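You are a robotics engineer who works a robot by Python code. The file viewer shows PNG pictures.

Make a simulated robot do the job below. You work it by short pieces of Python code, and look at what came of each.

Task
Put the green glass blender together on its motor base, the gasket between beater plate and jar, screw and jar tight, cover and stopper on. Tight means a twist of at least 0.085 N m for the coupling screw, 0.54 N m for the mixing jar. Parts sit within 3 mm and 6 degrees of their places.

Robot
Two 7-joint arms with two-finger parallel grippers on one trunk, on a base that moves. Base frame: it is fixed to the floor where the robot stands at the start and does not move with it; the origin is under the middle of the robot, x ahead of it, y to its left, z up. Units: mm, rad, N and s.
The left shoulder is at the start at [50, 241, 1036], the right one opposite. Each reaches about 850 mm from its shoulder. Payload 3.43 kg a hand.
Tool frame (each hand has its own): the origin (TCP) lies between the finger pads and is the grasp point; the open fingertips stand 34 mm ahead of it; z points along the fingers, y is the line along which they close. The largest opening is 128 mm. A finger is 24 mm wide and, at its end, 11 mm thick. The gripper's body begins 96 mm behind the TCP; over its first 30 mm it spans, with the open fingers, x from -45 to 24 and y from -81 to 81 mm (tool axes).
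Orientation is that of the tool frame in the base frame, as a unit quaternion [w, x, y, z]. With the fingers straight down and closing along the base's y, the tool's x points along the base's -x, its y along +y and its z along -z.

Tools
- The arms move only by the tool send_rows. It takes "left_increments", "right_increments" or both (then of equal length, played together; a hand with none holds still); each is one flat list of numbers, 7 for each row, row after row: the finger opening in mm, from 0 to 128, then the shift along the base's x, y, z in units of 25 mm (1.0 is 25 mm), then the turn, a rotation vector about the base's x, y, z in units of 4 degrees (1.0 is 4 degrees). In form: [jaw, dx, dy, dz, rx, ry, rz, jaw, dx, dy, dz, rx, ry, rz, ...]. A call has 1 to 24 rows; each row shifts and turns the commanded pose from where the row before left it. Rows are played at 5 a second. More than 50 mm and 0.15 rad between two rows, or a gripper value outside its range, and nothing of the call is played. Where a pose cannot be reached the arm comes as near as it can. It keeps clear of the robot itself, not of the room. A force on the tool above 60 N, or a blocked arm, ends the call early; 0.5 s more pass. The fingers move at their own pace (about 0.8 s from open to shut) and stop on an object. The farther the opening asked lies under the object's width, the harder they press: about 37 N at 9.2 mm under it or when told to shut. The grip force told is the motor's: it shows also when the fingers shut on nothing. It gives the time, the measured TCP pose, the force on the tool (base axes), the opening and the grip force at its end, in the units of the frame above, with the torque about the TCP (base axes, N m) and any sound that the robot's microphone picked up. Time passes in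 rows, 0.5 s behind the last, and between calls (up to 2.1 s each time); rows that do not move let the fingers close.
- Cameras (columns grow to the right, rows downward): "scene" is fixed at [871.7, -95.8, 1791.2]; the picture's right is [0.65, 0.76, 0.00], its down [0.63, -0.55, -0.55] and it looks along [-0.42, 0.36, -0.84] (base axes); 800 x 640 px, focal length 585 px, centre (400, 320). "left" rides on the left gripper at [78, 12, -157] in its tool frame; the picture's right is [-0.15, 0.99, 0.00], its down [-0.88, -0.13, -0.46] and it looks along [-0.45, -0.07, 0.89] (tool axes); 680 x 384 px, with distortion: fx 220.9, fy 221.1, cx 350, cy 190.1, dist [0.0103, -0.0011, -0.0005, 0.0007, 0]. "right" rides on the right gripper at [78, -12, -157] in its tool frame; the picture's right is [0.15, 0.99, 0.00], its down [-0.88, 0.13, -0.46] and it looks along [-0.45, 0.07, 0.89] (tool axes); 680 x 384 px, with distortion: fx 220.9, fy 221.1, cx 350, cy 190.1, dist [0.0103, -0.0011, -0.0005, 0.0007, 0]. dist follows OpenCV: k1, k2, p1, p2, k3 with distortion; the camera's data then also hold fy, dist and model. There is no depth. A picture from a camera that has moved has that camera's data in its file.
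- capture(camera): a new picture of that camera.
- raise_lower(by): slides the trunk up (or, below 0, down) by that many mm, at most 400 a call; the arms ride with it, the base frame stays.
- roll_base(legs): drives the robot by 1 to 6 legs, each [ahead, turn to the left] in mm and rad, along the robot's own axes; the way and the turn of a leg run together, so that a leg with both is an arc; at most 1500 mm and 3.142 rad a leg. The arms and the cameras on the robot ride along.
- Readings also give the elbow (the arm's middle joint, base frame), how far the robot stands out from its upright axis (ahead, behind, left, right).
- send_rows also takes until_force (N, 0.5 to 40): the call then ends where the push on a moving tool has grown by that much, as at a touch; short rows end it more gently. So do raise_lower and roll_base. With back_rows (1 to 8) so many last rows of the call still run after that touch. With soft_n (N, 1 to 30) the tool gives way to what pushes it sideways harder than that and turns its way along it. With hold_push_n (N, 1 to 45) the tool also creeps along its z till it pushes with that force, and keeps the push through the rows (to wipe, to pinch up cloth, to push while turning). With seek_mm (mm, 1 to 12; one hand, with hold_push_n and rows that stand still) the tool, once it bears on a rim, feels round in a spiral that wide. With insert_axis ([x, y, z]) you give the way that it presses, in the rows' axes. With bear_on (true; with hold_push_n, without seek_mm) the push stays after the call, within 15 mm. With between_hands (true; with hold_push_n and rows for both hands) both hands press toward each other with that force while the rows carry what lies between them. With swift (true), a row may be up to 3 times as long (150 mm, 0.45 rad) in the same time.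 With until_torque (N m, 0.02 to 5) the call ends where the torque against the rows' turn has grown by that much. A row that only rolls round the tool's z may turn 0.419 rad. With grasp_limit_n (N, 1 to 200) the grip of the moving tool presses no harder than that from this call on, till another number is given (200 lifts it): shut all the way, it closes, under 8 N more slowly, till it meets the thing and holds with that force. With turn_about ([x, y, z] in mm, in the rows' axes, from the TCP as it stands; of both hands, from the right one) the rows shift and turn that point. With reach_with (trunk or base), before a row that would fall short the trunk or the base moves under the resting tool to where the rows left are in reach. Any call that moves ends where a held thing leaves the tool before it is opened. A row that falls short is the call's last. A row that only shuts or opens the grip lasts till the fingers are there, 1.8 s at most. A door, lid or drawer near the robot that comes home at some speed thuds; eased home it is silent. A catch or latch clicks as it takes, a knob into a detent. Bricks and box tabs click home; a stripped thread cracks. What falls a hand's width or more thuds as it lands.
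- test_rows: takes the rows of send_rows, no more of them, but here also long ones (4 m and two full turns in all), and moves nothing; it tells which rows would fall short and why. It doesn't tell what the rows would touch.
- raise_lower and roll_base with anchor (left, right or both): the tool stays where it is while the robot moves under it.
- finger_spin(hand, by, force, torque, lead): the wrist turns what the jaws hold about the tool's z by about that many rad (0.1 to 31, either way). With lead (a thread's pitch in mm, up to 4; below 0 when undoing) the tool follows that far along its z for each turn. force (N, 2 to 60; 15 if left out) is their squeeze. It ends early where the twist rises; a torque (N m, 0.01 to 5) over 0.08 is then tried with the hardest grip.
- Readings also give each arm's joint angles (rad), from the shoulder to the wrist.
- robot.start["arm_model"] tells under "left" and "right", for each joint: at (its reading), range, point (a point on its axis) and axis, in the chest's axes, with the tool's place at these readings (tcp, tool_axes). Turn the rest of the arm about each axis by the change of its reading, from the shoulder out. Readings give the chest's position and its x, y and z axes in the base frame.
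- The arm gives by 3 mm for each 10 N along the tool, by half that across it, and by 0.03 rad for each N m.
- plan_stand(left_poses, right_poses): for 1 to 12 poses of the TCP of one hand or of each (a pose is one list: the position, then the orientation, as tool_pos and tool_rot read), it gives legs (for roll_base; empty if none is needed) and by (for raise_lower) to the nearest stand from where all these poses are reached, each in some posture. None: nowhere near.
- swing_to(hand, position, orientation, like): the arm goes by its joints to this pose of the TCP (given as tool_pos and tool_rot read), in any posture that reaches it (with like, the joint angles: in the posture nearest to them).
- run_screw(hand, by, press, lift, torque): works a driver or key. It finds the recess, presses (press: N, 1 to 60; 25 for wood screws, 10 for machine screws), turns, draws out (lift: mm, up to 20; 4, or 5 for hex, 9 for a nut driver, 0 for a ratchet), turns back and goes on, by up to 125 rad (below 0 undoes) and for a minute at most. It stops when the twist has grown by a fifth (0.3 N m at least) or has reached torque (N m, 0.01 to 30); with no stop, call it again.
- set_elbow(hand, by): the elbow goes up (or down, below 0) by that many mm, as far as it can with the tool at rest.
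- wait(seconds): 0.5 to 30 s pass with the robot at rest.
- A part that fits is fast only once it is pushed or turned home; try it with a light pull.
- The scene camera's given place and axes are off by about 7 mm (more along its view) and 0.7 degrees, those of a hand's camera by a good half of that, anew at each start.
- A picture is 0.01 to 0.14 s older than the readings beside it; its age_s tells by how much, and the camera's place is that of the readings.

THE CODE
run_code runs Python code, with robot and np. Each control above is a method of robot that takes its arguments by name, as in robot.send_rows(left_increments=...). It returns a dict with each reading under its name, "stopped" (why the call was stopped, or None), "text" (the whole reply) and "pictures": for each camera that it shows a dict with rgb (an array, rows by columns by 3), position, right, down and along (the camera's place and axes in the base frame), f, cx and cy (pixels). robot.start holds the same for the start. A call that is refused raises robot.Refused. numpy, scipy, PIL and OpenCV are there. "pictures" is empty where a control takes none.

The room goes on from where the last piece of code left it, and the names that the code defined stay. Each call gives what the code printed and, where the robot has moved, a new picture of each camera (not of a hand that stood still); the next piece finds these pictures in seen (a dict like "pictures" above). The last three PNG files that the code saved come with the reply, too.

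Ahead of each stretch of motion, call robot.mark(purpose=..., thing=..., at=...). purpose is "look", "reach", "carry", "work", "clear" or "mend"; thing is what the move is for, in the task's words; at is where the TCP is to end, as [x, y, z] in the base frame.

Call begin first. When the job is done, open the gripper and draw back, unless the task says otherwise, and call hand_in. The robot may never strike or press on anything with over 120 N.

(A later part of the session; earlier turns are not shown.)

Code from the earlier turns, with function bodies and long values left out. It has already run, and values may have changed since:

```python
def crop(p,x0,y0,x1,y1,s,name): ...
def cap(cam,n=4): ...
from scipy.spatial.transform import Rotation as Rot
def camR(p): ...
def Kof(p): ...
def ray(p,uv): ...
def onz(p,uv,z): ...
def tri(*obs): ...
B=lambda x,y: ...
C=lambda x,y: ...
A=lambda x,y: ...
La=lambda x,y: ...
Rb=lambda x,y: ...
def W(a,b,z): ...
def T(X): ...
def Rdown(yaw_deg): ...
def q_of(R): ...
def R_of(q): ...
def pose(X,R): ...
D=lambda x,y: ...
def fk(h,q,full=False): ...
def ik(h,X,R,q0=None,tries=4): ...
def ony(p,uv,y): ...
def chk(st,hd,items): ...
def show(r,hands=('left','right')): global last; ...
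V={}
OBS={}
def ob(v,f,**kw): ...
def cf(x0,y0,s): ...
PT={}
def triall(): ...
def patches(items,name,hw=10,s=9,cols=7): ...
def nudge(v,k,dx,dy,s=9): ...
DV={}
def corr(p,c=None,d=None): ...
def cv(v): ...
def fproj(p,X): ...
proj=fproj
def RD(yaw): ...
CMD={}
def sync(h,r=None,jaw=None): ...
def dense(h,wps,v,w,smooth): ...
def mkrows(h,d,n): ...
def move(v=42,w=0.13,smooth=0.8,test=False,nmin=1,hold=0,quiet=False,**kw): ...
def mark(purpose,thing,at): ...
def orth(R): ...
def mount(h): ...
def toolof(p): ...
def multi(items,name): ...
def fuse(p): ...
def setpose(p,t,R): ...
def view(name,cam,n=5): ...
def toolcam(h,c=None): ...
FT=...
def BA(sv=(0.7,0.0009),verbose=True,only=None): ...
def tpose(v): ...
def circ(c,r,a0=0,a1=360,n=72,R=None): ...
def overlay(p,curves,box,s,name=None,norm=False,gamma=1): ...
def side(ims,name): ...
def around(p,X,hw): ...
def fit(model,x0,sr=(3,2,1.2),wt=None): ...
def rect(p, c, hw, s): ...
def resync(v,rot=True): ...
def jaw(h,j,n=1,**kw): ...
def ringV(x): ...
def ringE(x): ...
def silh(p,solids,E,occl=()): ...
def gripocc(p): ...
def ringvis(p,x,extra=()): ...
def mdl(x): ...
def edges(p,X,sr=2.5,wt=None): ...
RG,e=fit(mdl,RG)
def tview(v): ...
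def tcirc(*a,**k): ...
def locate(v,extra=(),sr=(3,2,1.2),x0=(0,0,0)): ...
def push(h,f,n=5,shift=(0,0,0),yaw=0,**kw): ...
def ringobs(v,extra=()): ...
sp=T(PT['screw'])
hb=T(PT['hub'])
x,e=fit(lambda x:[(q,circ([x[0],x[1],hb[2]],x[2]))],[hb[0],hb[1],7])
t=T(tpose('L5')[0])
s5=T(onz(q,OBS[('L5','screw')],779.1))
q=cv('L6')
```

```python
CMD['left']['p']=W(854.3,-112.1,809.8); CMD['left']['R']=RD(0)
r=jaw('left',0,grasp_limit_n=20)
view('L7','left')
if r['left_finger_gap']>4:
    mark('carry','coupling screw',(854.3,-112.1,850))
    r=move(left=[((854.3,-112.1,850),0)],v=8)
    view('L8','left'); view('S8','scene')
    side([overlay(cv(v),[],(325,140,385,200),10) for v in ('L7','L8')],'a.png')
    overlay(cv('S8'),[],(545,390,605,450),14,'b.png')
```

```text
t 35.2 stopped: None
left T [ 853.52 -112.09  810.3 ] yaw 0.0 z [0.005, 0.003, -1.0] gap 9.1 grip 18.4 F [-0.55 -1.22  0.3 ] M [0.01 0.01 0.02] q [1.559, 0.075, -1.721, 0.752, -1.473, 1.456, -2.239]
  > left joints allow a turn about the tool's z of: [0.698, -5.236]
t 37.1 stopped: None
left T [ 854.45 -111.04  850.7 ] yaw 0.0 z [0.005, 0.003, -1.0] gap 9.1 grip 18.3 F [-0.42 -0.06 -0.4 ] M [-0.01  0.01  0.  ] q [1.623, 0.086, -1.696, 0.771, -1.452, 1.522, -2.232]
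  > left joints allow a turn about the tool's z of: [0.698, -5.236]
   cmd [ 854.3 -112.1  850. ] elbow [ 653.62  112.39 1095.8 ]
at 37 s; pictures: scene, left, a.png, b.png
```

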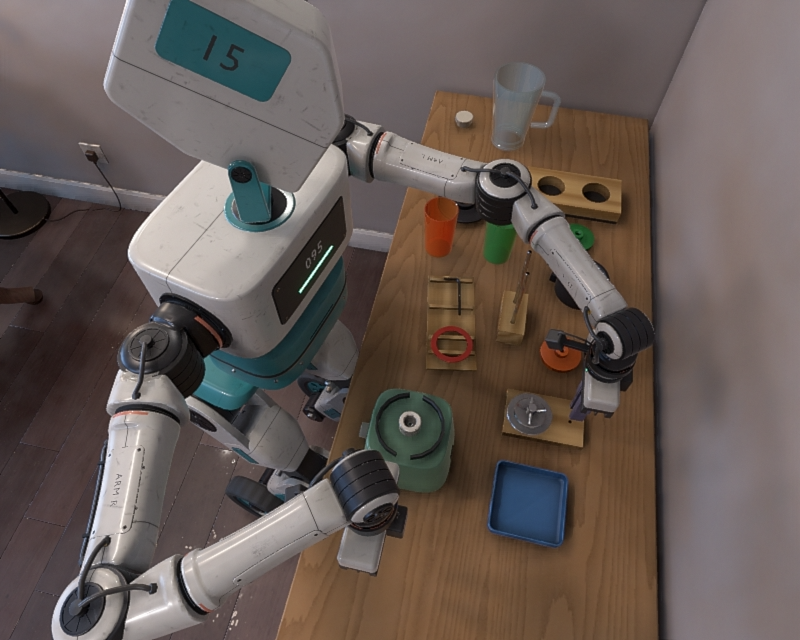

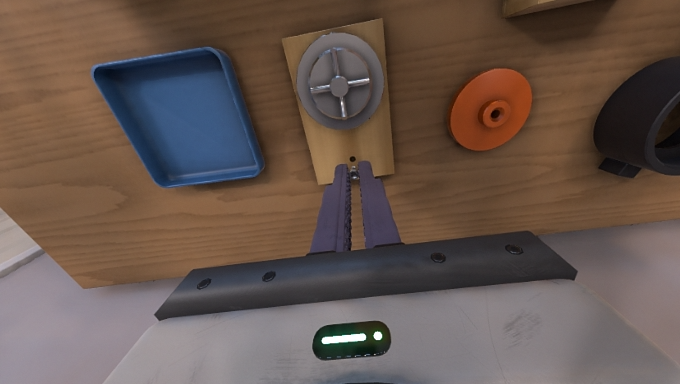

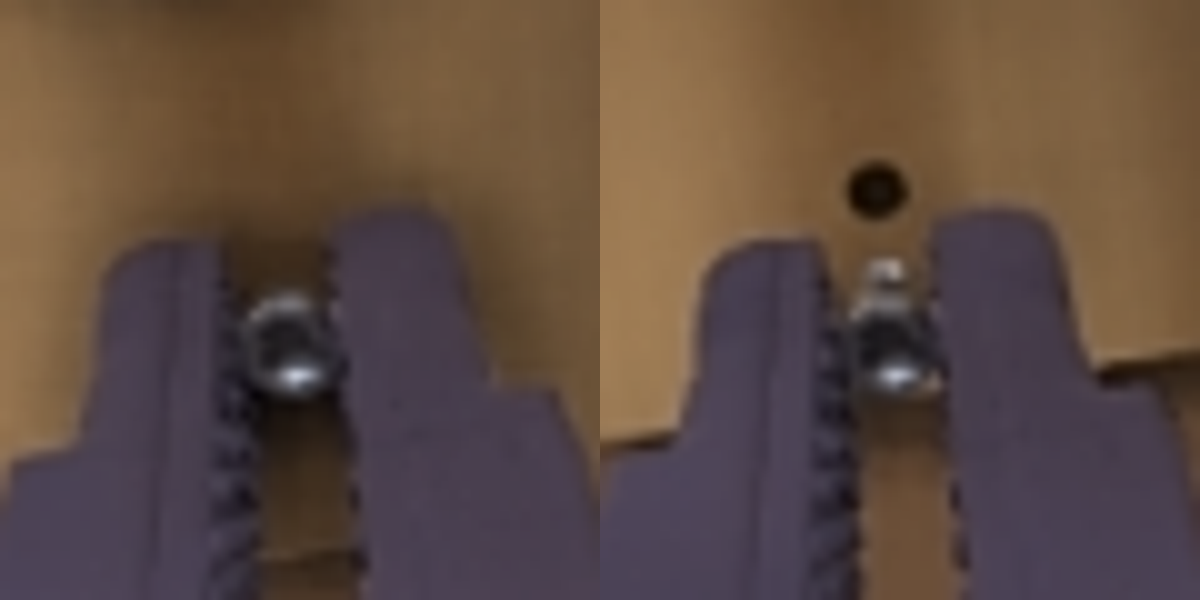

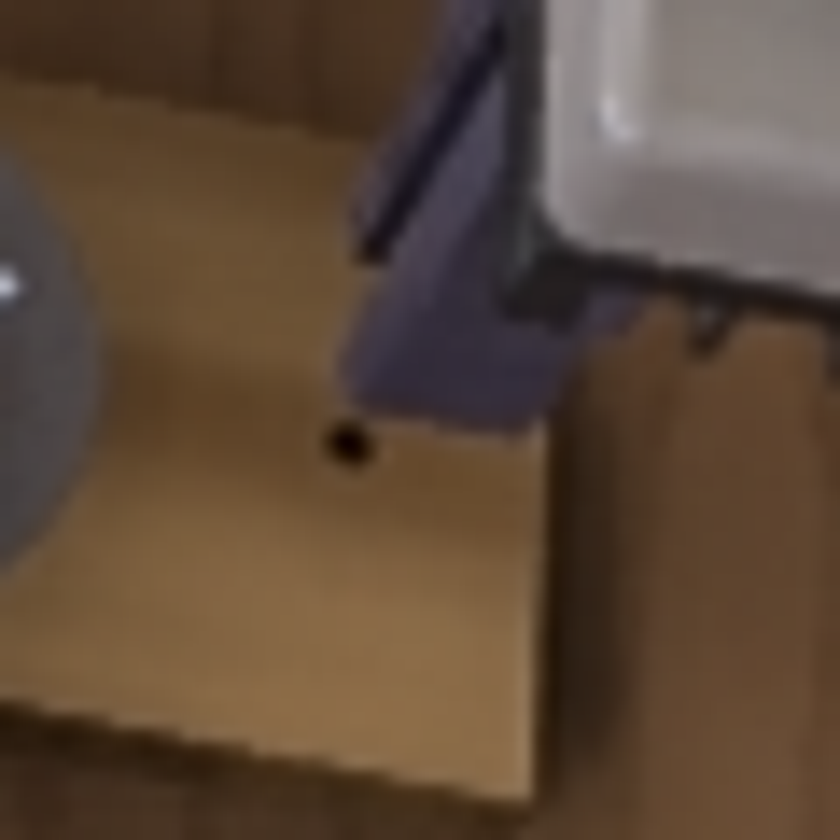

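```python
g=np.mean([T(PT['g%d'%i]) for i in range(4)],0); RG[:2]=g[:2]; RG[5:7]+=g[2]-868; MC=RG[:2].copy(); print(RG)
GZ=g[2]
mark('carry','coupling screw',(*MC,920))
r=move(left=[((790,-140,950),0),((600,-212,965),0),((*MC,945),0)])
view('L9','left'); view('R10','right')
t=locate('L9'); locate('R10')
side([overlay(cv('L9'),[],(320,130,390,200),9),overlay(cv('R10'),[],(505,170,600,250),9)],'a.png')
```

```text
[ 573.36 -221.41    0.06   53.43   58.24  862.31  874.18   11.97]
t 40.0 stopped: None
left T [ 575.09 -220.93  945.9 ] yaw 0.0 z [0.001, 0.002, -1.0] gap 9.1 grip 17.8 F [-0.36 -0.48 -0.4 ] M [0.01 0.03 0.01] q [1.862, -0.054, -1.557, 1.531, -1.281, 1.581, -1.325]
  > left joints allow a turn about the tool's z of: [1.571, -4.712]
   cmd [ 573.36 -221.41  945.  ] elbow [ 627.78   76.63 1172.  ]
locate L9 [ 574.85 -220.92  946.81] shift [ 0.32 -0.27 -0.23] res 0.10 32 cmd [ 573.36 -221.41  945.  ]
locate R10 [ 561.26 -421.16  924.31] shift [ 0.38  1.5  -1.17] res 0.08 39 cmd [ 562. -420.  930.]
at 40 s; pictures: scene, left, a.png
```

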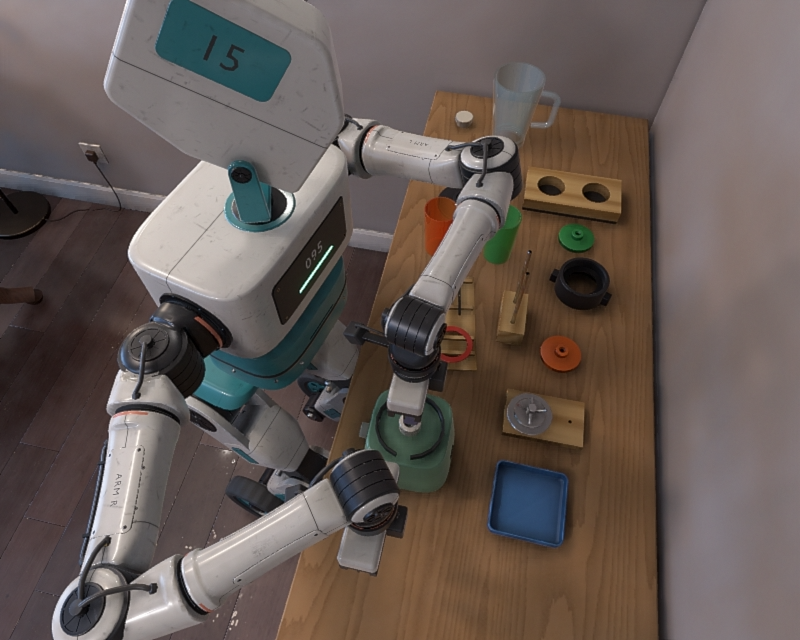

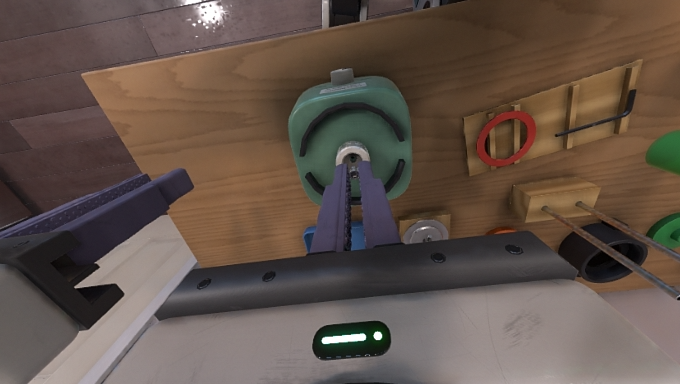

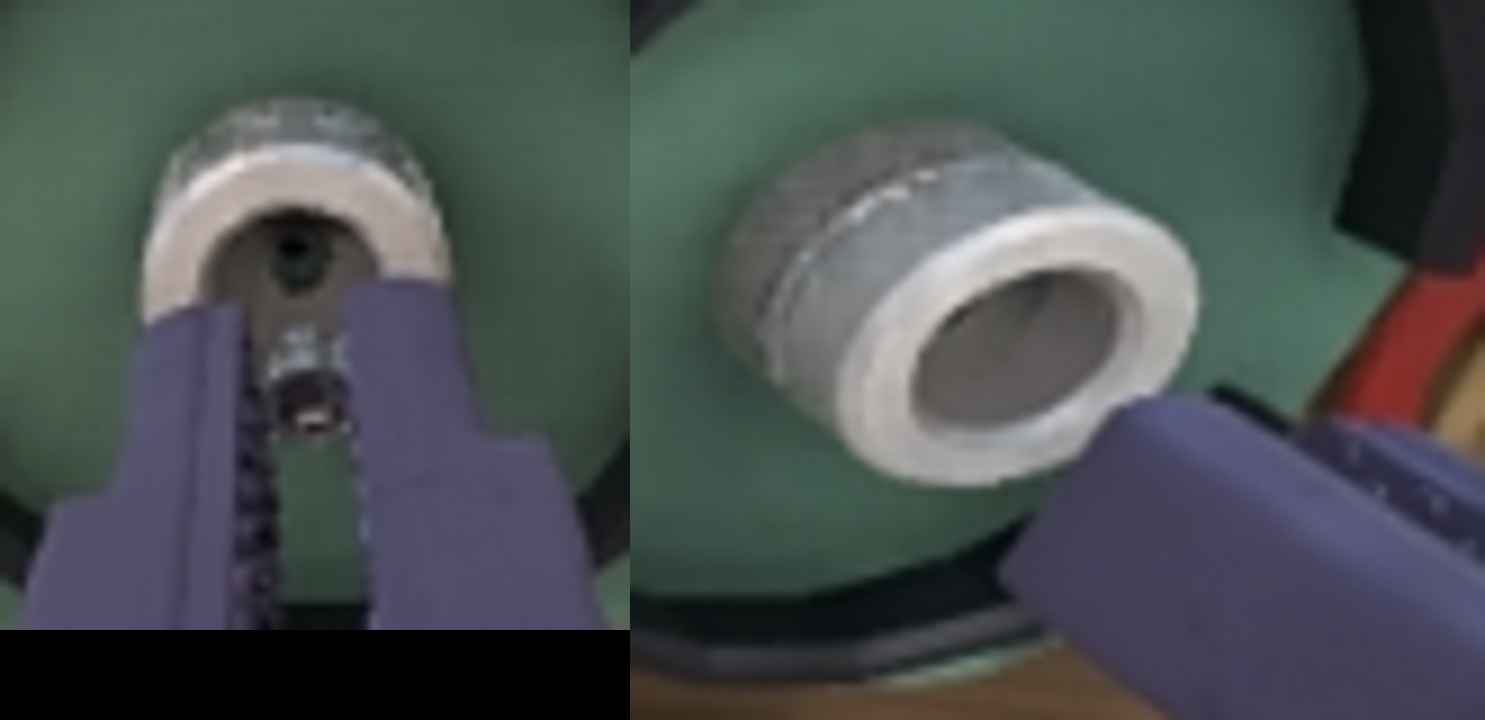

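```python
def setloc(v,**k):  # fix a view's place by the ring
    t=locate(v,**k); d=W(*t)-tpose(v)[0]; DV[v]=DV.get(v,np.zeros(6))+np.r_[orth(camR(V[v]))@d,0,0,0]; return t
setloc('L9'); setloc('R10')
x,e=fit(lambda x:[(cv('R10'),circ(x[:3],x[3],60,170)),(cv('R10'),circ(x[:3],x[3],-40,10)),(cv('L9'),circ(x[:3],x[3],95,265))],[*MC,885,18]); print('top',x,e); CT=x[2]
x,e=fit(lambda x:[(cv('R10'),circ([*MC,x[0]],x[1],170,320)),(cv('L9'),circ([*MC,x[0]],x[1],130,230))],[863,17.5]); print('bottom',x,e)
q=cv('L9'); x,e=fit(lambda x:[(q,circ([MC[0],x[0],x[1]],x[2],n=30))],[MC[1],874,3],sr=(2,1.2,1)); print('hole',x,e)
for v in ('L7','L8','L9'):
    q=tview(v); print(v,fit(lambda x:[(q,tcirc([x[0],x[1],30.],4.7,120,240,n=12)),(q,tcirc([x[0],x[1],35],4.7,-60,60,n=12))],[0,0],sr=(1.2,1)))
q=tview('L8')
side([overlay(q,[tcirc([0,0,30],4.7,n=24),tcirc([0,0,35+L],2.5,n=14)],(340,158,368,186),17) for L in (10,14,18)],'a.png')
overlay(cv('R10'),[circ([*MC,CT],18),circ([*MC,CT-2],10),circ([*MC,876],10),circ([574.85,-220.92,946.8-35-12],2.5,n=12)],(505,170,600,250),9,'b.png')
```

```text
locate L9 [ 574.85 -220.92  946.81] shift [ 0.32 -0.27 -0.23] res 0.10 32 cmd [ 573.36 -221.41  945.  ]
locate R10 [ 561.26 -421.16  924.31] shift [ 0.38  1.5  -1.17] res 0.08 39 cmd [ 562. -420.  930.]
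top [ 573.23 -221.49  884.87   18.11] 0.103546911002873
bottom [863.47  18.02] 0.12388725668856974
hole [-221.02  874.44    3.37] 0.058138180747235396
L7 (array([-0.  , -0.44]), 0.004810948830286713)
L8 (array([-0.12, -0.29]), 1.698180706862748e-05)
L9 (array([-1.46,  0.05]), 0.049553425545629796)
at 40 s; pictures: a.png, b.png
```

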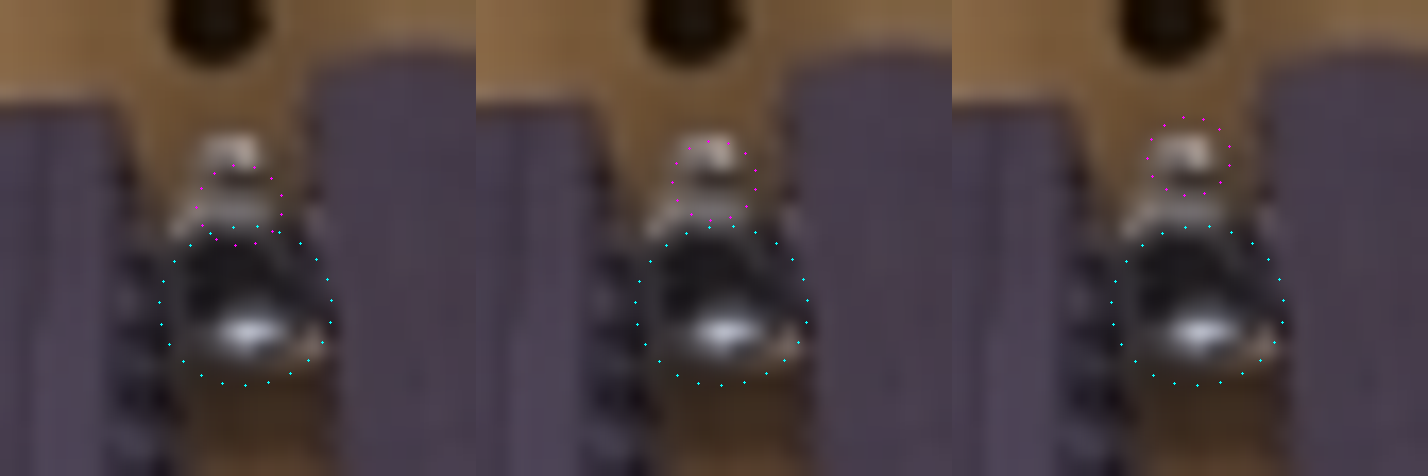

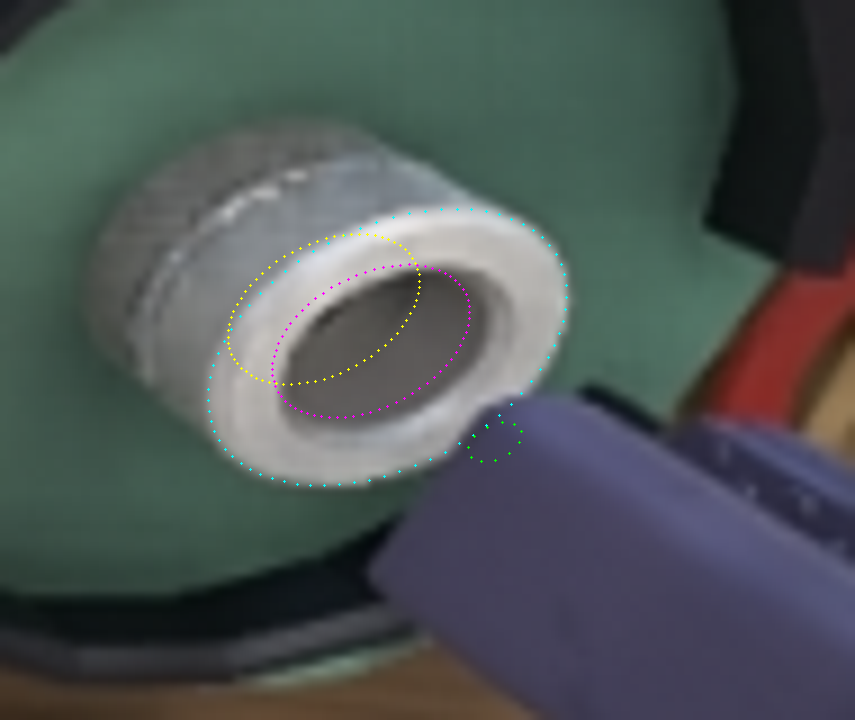

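```python
ringobs('L9')
CMD['left']['p']=W(*t)
r=move(left=[((573.2,-221.2,927),0)],v=8)
view('L10','left'); t=setloc('L10'); CMD['left']['p']=W(*t)
r=move(left=[((573.2,-221.2,925),0),((573.2,-221.2,916),0)],v=1,smooth=0,until_force=3)
view('L11','left'); t=setloc('L11'); view('R11','right')
side([overlay(cv('L10'),[],(325,140,385,200),8),overlay(cv('L11'),[],(325,140,385,200),8),overlay(cv('R11'),[],(510,175,580,235),8)],'a.png')
```

```text
t 41.3 stopped: None
left T [ 569.55 -220.13  925.  ] yaw 0.0 z [0.001, 0.002, -1.0] gap 9.1 grip 17.9 F [-0.58 -0.44  0.5 ] M [ 0.03 -0.01 -0.01] q [1.833, -0.056, -1.585, 1.557, -1.311, 1.546, -1.306]
  > left joints allow a turn about the tool's z of: [1.745, -4.538]
   cmd [ 573.2 -221.2  927. ] elbow [ 629.     72.45 1164.2 ]
locate L10 [ 571.94 -221.32  927.04] shift [-1.44  0.77 -0.83] res 0.11 30 cmd [ 573.2 -221.2  927. ]
t 43.2 stopped: stopped in row 7 (left hand): the force on the tool changed by as much as was asked; the commanded pose now lies on the row's line, as far along as the tool got
left T [ 572.28 -221.82  923.3 ] yaw 0.0 z [0.001, 0.002, -1.0] gap 9.1 grip 17.9 F [ 0.34 -0.38  0.1 ] M [-0.02  0.01 -0.01] q [1.827, -0.054, -1.588, 1.557, -1.314, 1.545, -1.307]
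  > left joints allow a turn about the tool's z of: [1.571, -4.538]
  > stopped in row 7 (left hand): the force on the tool changed by as much as was asked; the commanded pose now lies on the row's line, as far along as the tool got
   cmd [ 572.28 -221.82  923.3 ] elbow [ 628.97   73.73 1161.8 ]
locate L11 [ 572.58 -220.96  924.11] shift [ 0.8  -0.95  0.2 ] res 0.10 30 cmd [ 572.28 -221.82  923.3 ]
at 43 s; pictures: scene, left, a.png
```

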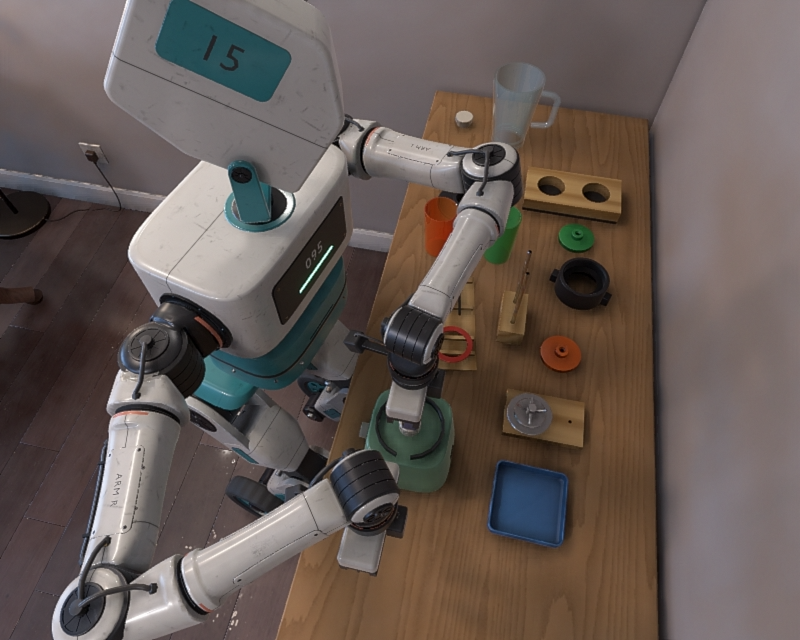

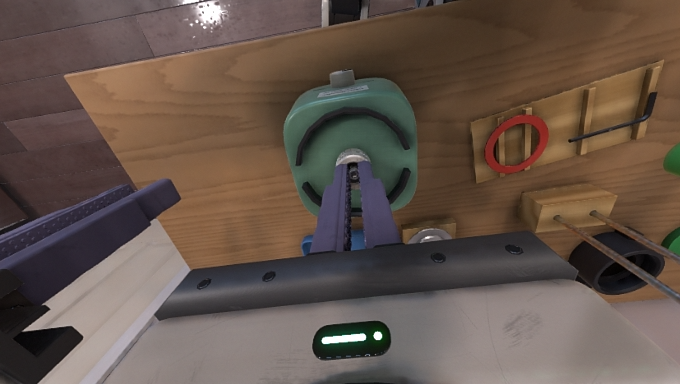

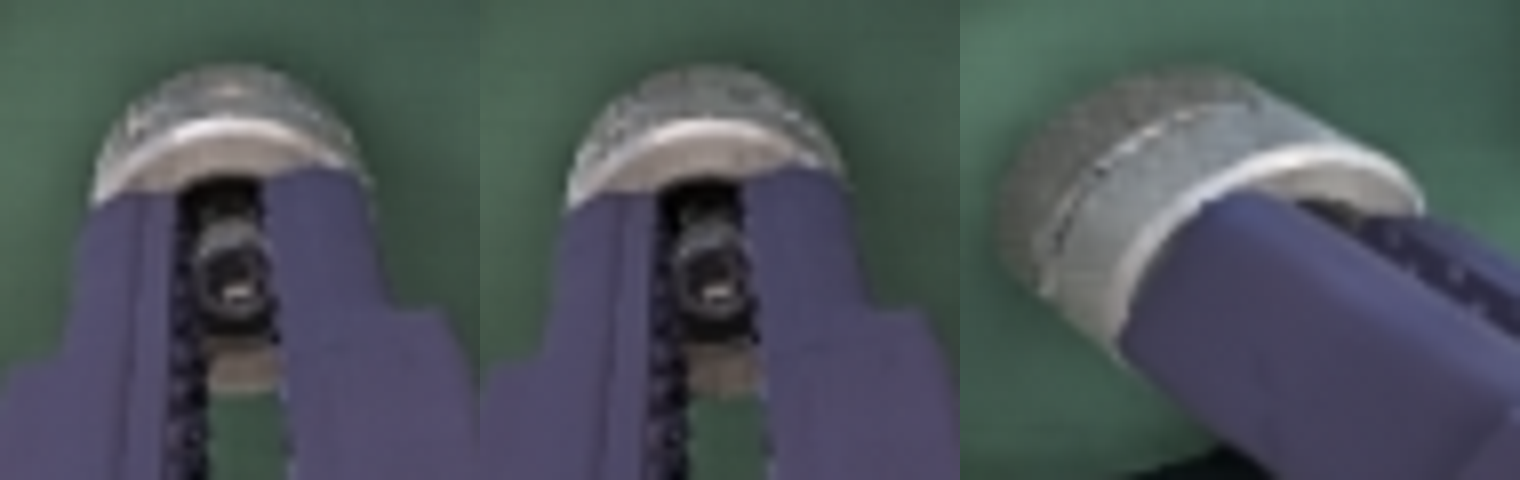

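```python
CMD['left']['p']=W(*t); CMD['left']['R']=RD(0)
mark('work','coupling screw',(573.3,-221.3,920))
r=move(left=[((573.4,-221.3,924),0)],v=1,quiet=True)
r=push('left',3,n=8)
view('L12','left'); t=setloc('L12'); view('R12','right')
side([overlay(cv('L11'),[],(325,140,385,200),8,gamma=.7),overlay(cv('L12'),[],(325,140,385,200),8,gamma=.7),overlay(cv('R12'),[],(510,175,580,235),8)],'a.png')
```

```text
t 43.7 stopped: None
  > left joints allow a turn about the tool's z of: [1.571, -4.538]
t 45.5 stopped: None
left T [ 573.26 -221.69  922.2 ] yaw 0.0 z [-0.002, 0.001, -1.0] gap 9.1 grip 17.4 F [-0.44  0.08  4.8 ] M [-0.    0.06  0.04] q [1.826, -0.056, -1.588, 1.55, -1.316, 1.545, -1.312]
  > left joints allow a turn about the tool's z of: [1.571, -4.538]
locate L12 [ 573.97 -221.74  924.09] shift [-0.67 -0.4  -0.67] res 0.19 32 cmd [ 573.26 -221.69  922.2 ]
at 46 s; pictures: scene, a.png
```

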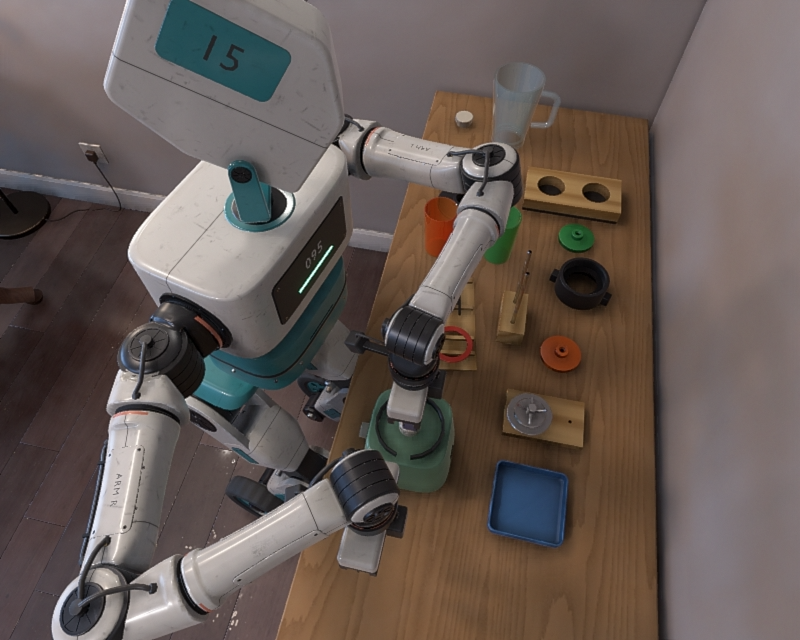

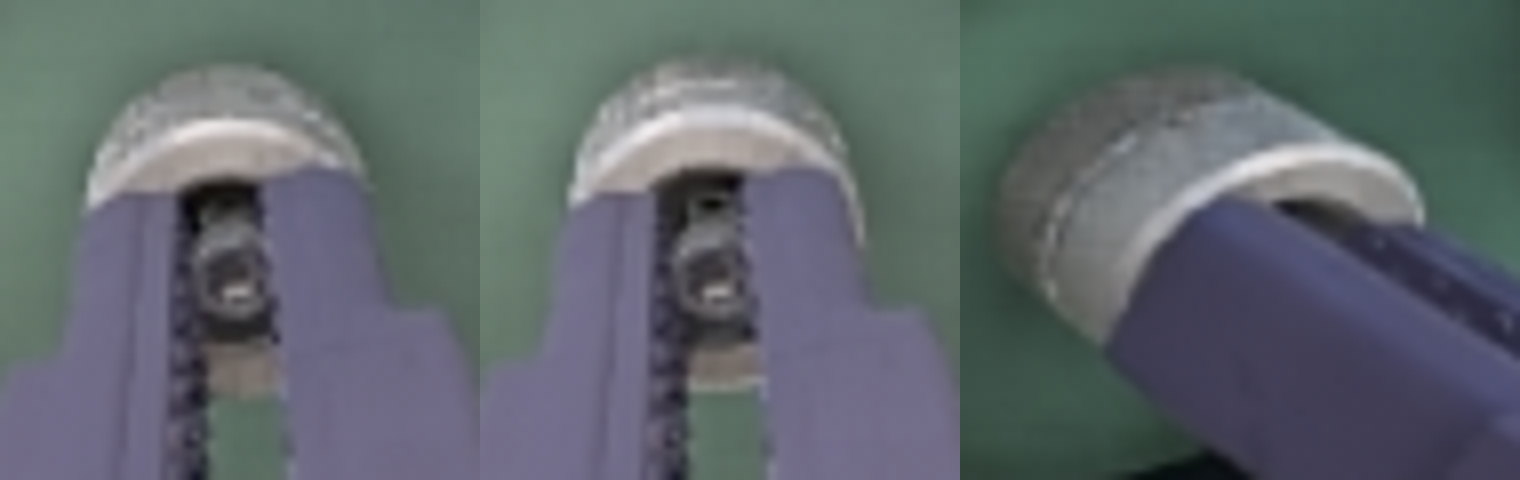

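```python
V['L12']['rgb']=cap('left',12)['rgb']
ims=[]
for v in ('L9','L10','L11','L12'):
    q=cv(v); q['rgb']=np.clip(q['rgb']*2.2,0,255); tp,tR=tpose(v)
    im=overlay(q,[circ([*MC,874.4],3.3,n=14),tcirc([0,0,49],2.5,n=10)@tR.T+tp],(344,152,364,186),18); ims.append(im)
side(ims,'a.png')
for v in ('L9','L10','L11','L12'):
    q=cv(v); print(v,fit(lambda x:[(q,circ([x[0],x[1],884.9],18.1,115,245)),(q,circ([x[0],x[1],863.5],18,130,230))],[*MC],sr=(1.5,1)))
```

```text
L9 (array([ 573.27, -221.71]), 0.09810812056680834)
L10 (array([ 573.23, -221.63]), 0.08792263730179972)
L11 (array([ 573.18, -221.51]), 0.0820555358864888)
L12 (array([ 573.19, -221.58]), 0.0939917943457993)
at 46 s; pictures: a.png
```

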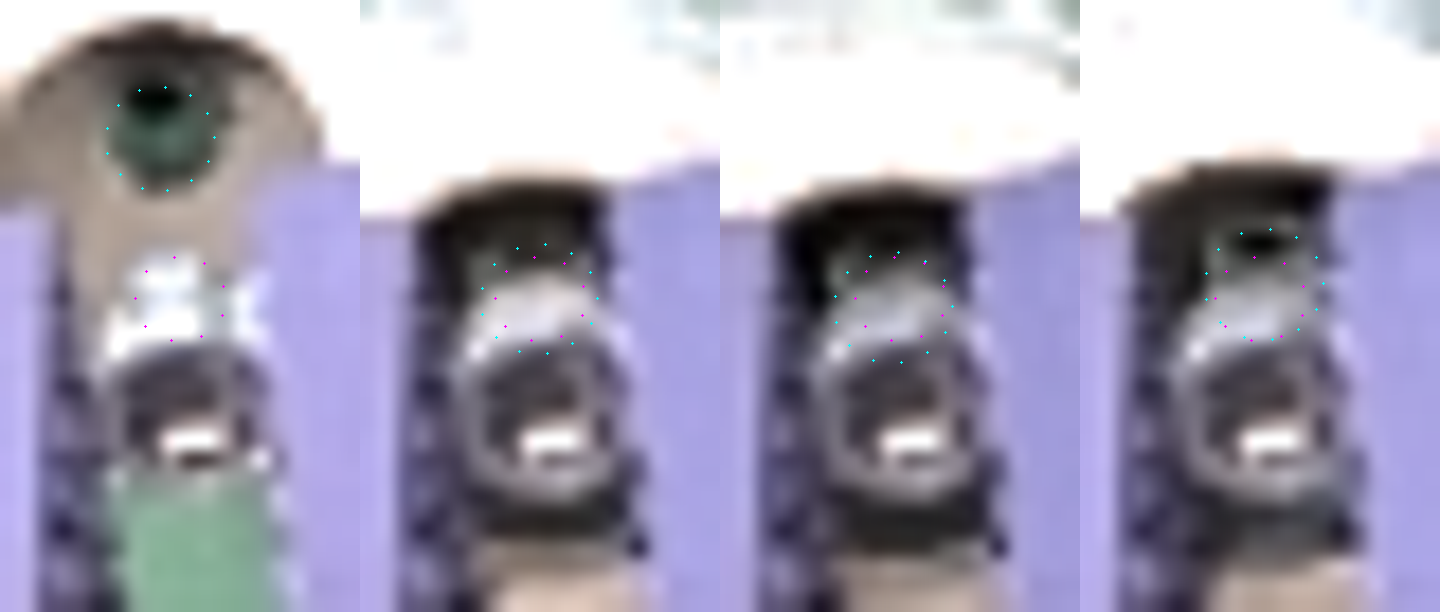

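```python
tp,tR=tpose('L9'); q=cv('R10'); q9=dict(q); q9['rgb']=V['R9']['rgb']
gain=V['R10']['rgb'][185:205,520:560].mean((0,1))/V['R9']['rgb'][185:205,520:560].mean((0,1))
qd=dict(q); qd['rgb']=np.clip(128+3*(V['R10']['rgb']-V['R9']['rgb']*gain),0,255)
cs=[tcirc([0,0,35+L],3,n=20)@tR.T+tp for L in (12,16)]
fin=np.array([[x,y,35] for x in np.linspace(-12,12,13) for y in (-15.5,-4.5,4.5)])@tR.T+tp
box=(542,200,578,240)
side([overlay(q9,[],box,13),overlay(q,[],box,13),overlay(qd,cs+[fin],box,13)],'a.png')
```

```text
at 46 s; pictures: a.png
```

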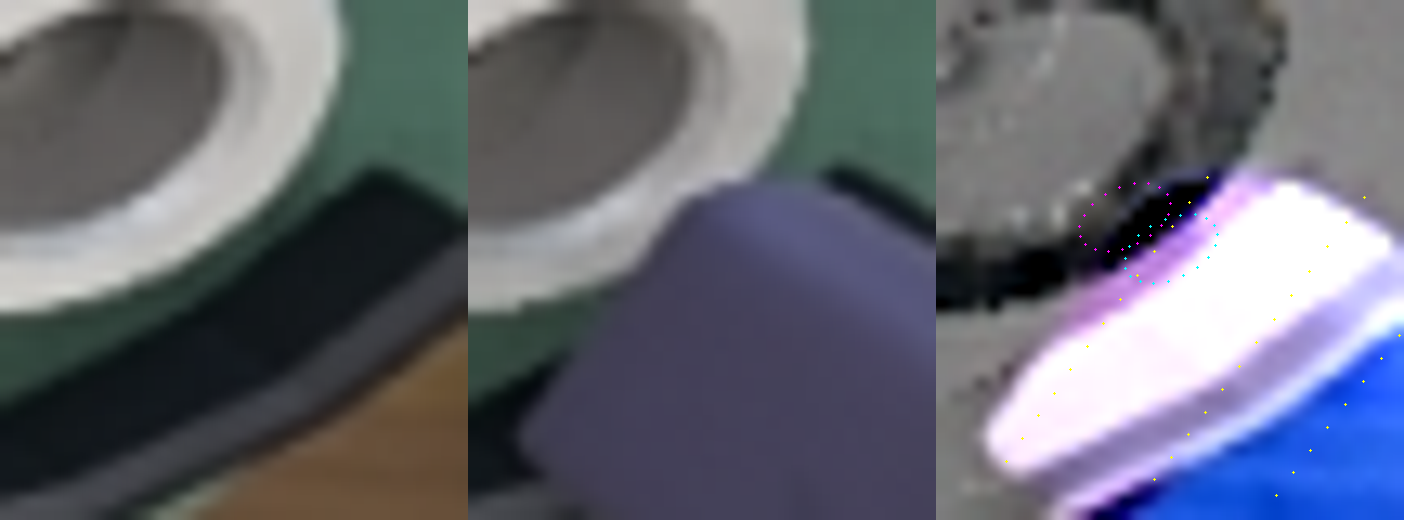

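```python
def rel(h,d=(0,0,0),rv=(0,0,0),n=1,j=None,hold=0,**kw):
    if j is not None: CMD[h]['j']=j
    row=[float(CMD[h]['j'])]+[float(x) for x in W(*d)/25/n]+[float(x) for x in W(*rv)/4/n]
    r=robot.send_rows(**{h+'_increments':row*n+([row[0]]+[0]*6)*hold},**kw)
    CMD[h]['p']=CMD[h]['p']+W(*d); CMD[h]['R']=Rot.from_rotvec(np.radians(W(*rv)))*CMD[h]['R']
    if r['stopped']: sync(h,r)
    show(r,(h,)); return r
r=rel('left',(-0.4,0.7,1.1),n=2)
view('L13','left'); t=setloc('L13'); view('R13','right')
q=cv('L13'); print(fit(lambda x:[(q,circ([x[0],x[1],884.9],18.1,115,245)),(q,circ([x[0],x[1],863.5],18,130,230))],[*MC],sr=(1.5,1)))
q['rgb']=np.clip(q['rgb']*2.2,0,255); tp,tR=tpose('L13')
q2=cv('R10'); q2['rgb']=V['R13']['rgb']
fin=np.array([[x,y,35] for x in np.linspace(-12,12,13) for y in (-15.5,-4.5,4.5)])@tR.T+tp
side([overlay(q,[circ([*MC,874.4],3.3,n=14),tcirc([0,0,47.5],3,n=10)@tR.T+tp],(344,152,364,186),18),overlay(q2,[fin,circ([*MC,885],18)],(515,180,580,235),12)],'a.png')
```

```text
t 46.0 stopped: None
left T [ 573.3  -221.47  922.2 ] yaw 0.0 z [0.0, 0.0, -1.0] gap 9.1 grip 17.8 F [ 0.99 -1.5   2.3 ] M [ 0.01 -0.02 -0.01] q [1.826, -0.054, -1.588, 1.555, -1.318, 1.543, -1.311]
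  > left joints allow a turn about the tool's z of: [1.571, -4.538]
locate L13 [ 573.88 -221.59  924.04] shift [-0.57 -0.33 -0.58] res 0.12 30 cmd [ 572.86 -220.99  923.3 ]
(array([ 573.13, -221.59]), 0.08150292743661601)
at 46 s; pictures: scene, a.png
```

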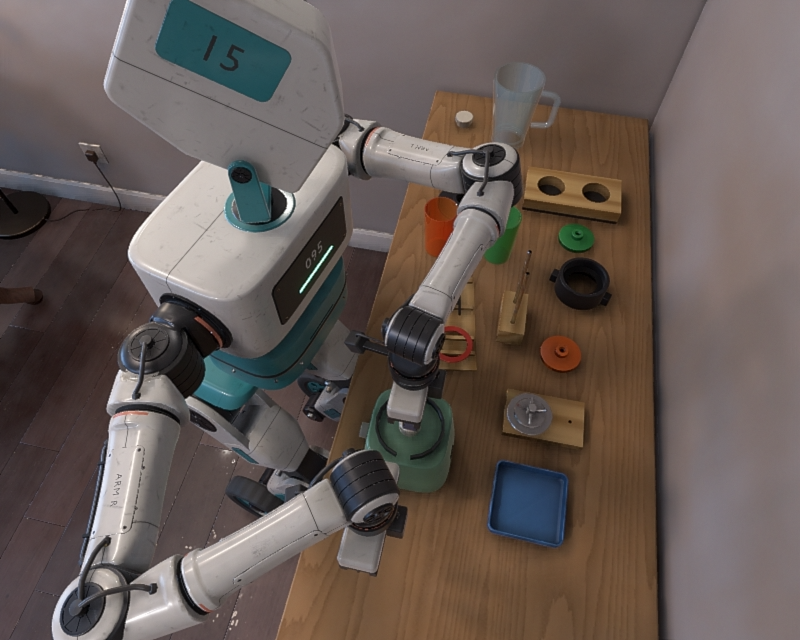

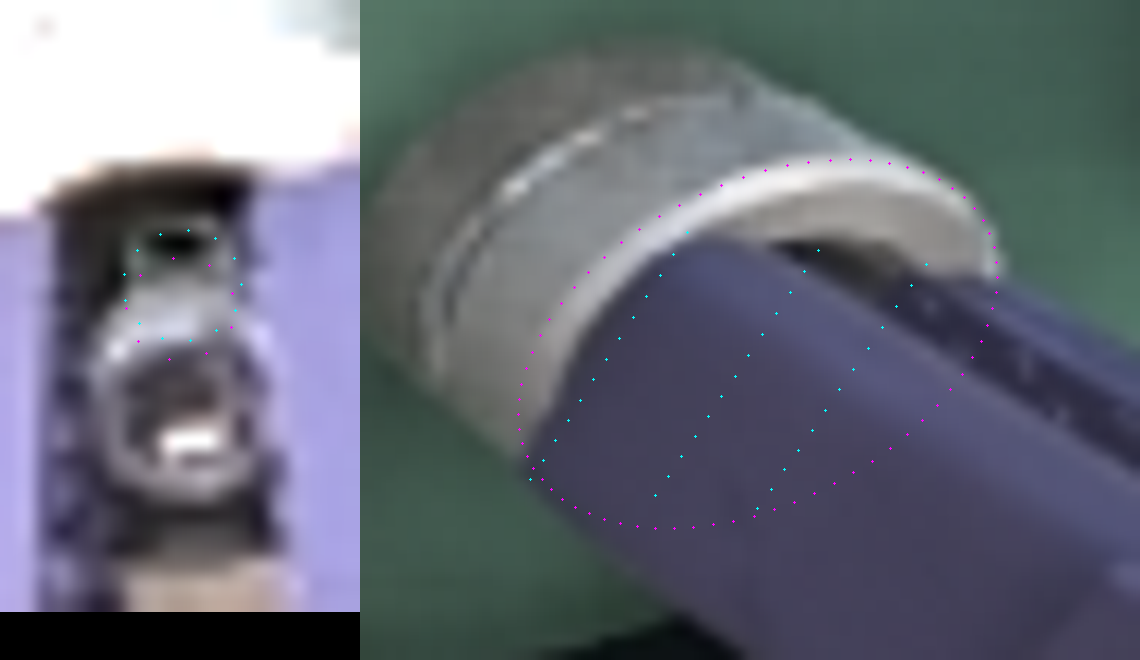

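```python
r=rel('left',(-0.2,0,0.8),n=2)
view('L14','left'); t=setloc('L14')
q=cv('L14'); print(fit(lambda x:[(q,circ([x[0],x[1],884.9],18.1,115,245)),(q,circ([x[0],x[1],863.5],18,130,230))],[*MC],sr=(1.5,1)))
q['rgb']=np.clip(q['rgb']*2.2,0,255); tp,tR=tpose('L14')
side([overlay(q,[circ([*MC,874.4],3.3,n=14),tcirc([0,0,47.5],3,n=10)@tR.T+tp],(344,152,364,186),18),overlay(q,[],(344,152,364,186),18)],'a.png')
```

```text
t 46.6 stopped: None
left T [ 573.25 -221.05  923.5 ] yaw 0.0 z [-0.002, 0.001, -1.0] gap 9.1 grip 18.3 F [0.58 0.44 0.  ] M [ 0.    0.02 -0.01] q [1.827, -0.052, -1.588, 1.557, -1.316, 1.545, -1.311]
  > left joints allow a turn about the tool's z of: [1.571, -4.538]
locate L14 [ 573.46 -220.46  924.11] shift [-0.54 -0.9  -0.3 ] res 0.14 31 cmd [ 572.66 -220.99  924.1 ]
(array([ 573.21, -221.48]), 0.09417200701013125)
at 47 s; pictures: scene, a.png
```

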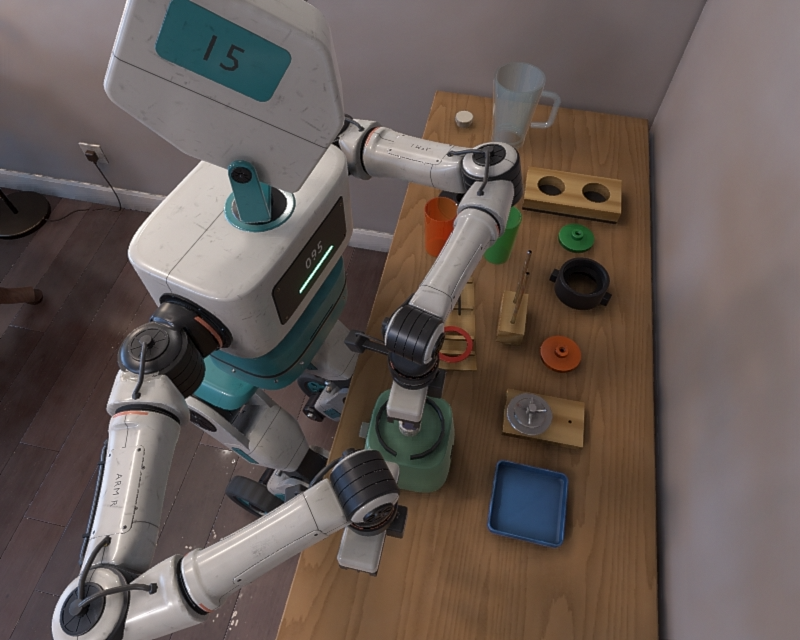

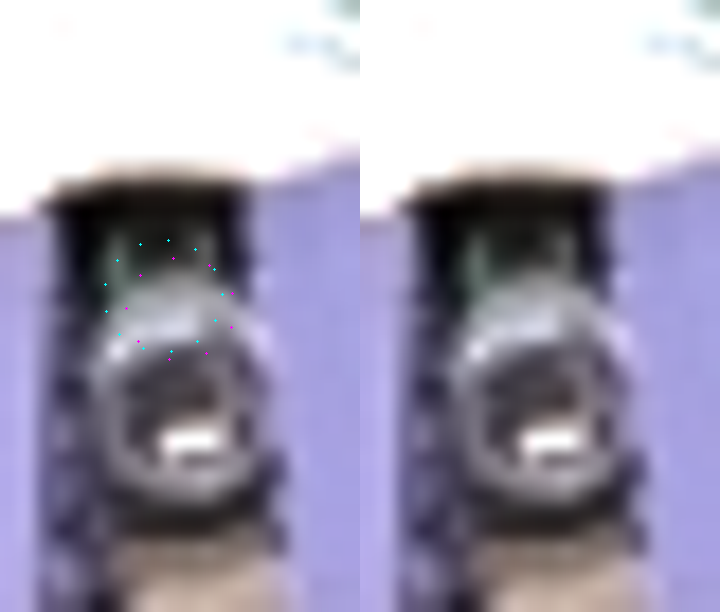

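```python
mark('clear','coupling screw',(573.3,-221,924))
r=rel('left',(0,-0.4,0),n=1)
r=jaw('left',15)
view('L15','left'); t=setloc('L15')
q=cv('L15'); q['rgb']=np.clip(q['rgb']*1.8,0,255)
side([overlay(q,[circ([*MC,874.4],3.3,n=14),circ([*MC,888],5,n=20)],(336,150,372,190),18),overlay(q,[],(336,150,372,190),18)],'a.png')
```

```text
t 46.9 stopped: None
left T [ 573.36 -221.39  923.5 ] yaw 0.0 z [-0.002, 0.001, -1.0] gap 9.1 grip 18.1 F [-0.1  0.2 -0.5] M [0.01 0.01 0.05] q [1.826, -0.054, -1.588, 1.555, -1.316, 1.545, -1.311]
  > left joints allow a turn about the tool's z of: [1.571, -4.538]
t 47.7 stopped: None
left T [ 571.79 -220.82  923.5 ] yaw 0.0 z [-0.002, 0.001, -1.0] gap 15.0 grip 0.1 F [0.34 0.12 1.5 ] M [-0.01 -0.    0.06] q [1.827, -0.054, -1.588, 1.555, -1.316, 1.545, -1.309]
  > left joints allow a turn about the tool's z of: [1.571, -4.538]
locate L15 [ 573.17 -220.98  924.03] shift [-0.97 -0.27 -0.31] res 0.10 29 cmd [ 572.66 -221.39  924.1 ]
at 48 s; pictures: scene, left, a.png
```

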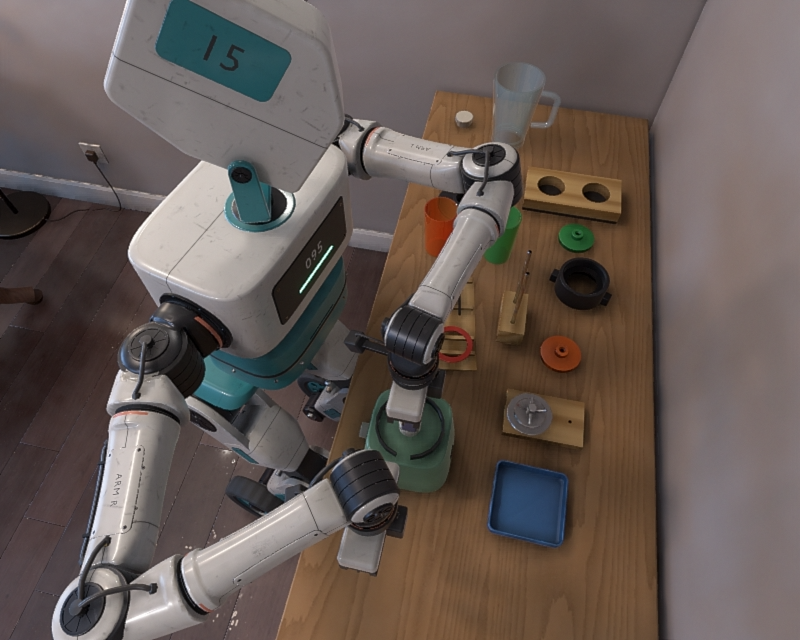

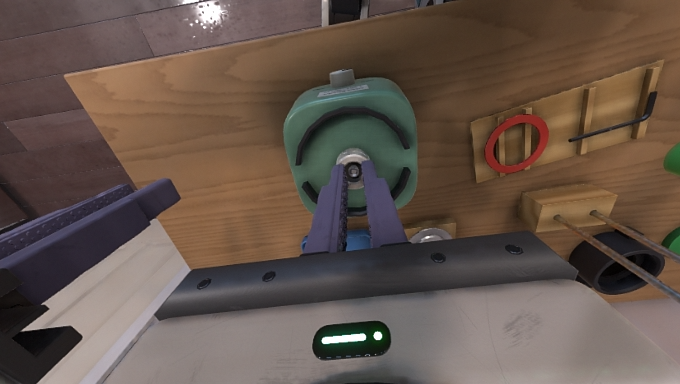

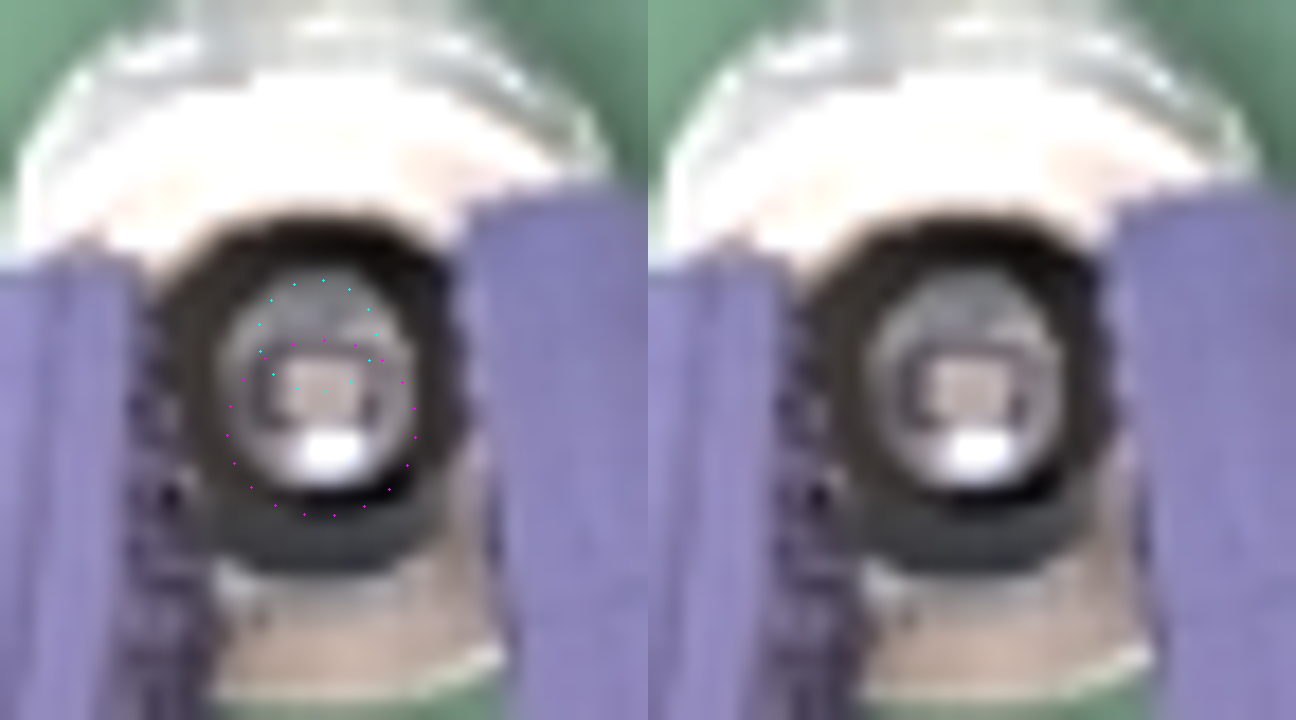

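```python
CMD['left']['p']=W(*t); CMD['left']['R']=RD(0)
mark('reach','hex key',(608,116,850))
wp=[((573,-218,975),0,22),((600,60,965),90,28),((608,116,920),102,28),((608,116,850),102,28)]
move(left=wp,test=True)
r=move(left=wp)
view('L16','left'); view('R16','right'); view('S16','scene')
crop(V['L16'],270,70,440,230,7,'a.png')
q2=cv('R10'); q2['rgb']=V['R16']['rgb']
side([overlay(q2,[circ([*MC,884.5],5,n=20)],(520,180,575,230),12),overlay(cv('S16'),[circ([*MC,884.5],5,n=20),circ([*MC,884.9],18,n=40)],(394,406,426,438),19)],'b.png')
```

```text
every row is in reach
t 52.1 stopped: None
left T [607.93 115.01 849.7 ] yaw 101.7 z [-0.005, 0.004, -1.0] gap 28.1 grip 0.1 F [-0.12  0.34  0.6 ] M [ 0.   -0.03  0.  ] q [1.873, 1.124, -1.901, 2.367, -1.515, 1.445, 0.08]
  > left joints allow a turn about the tool's z of: [2.967, -2.793]
   cmd [608. 116. 850.] elbow [ 553.59  405.1  1122.3 ]
at 52 s; pictures: scene, left, a.png, b.png
```

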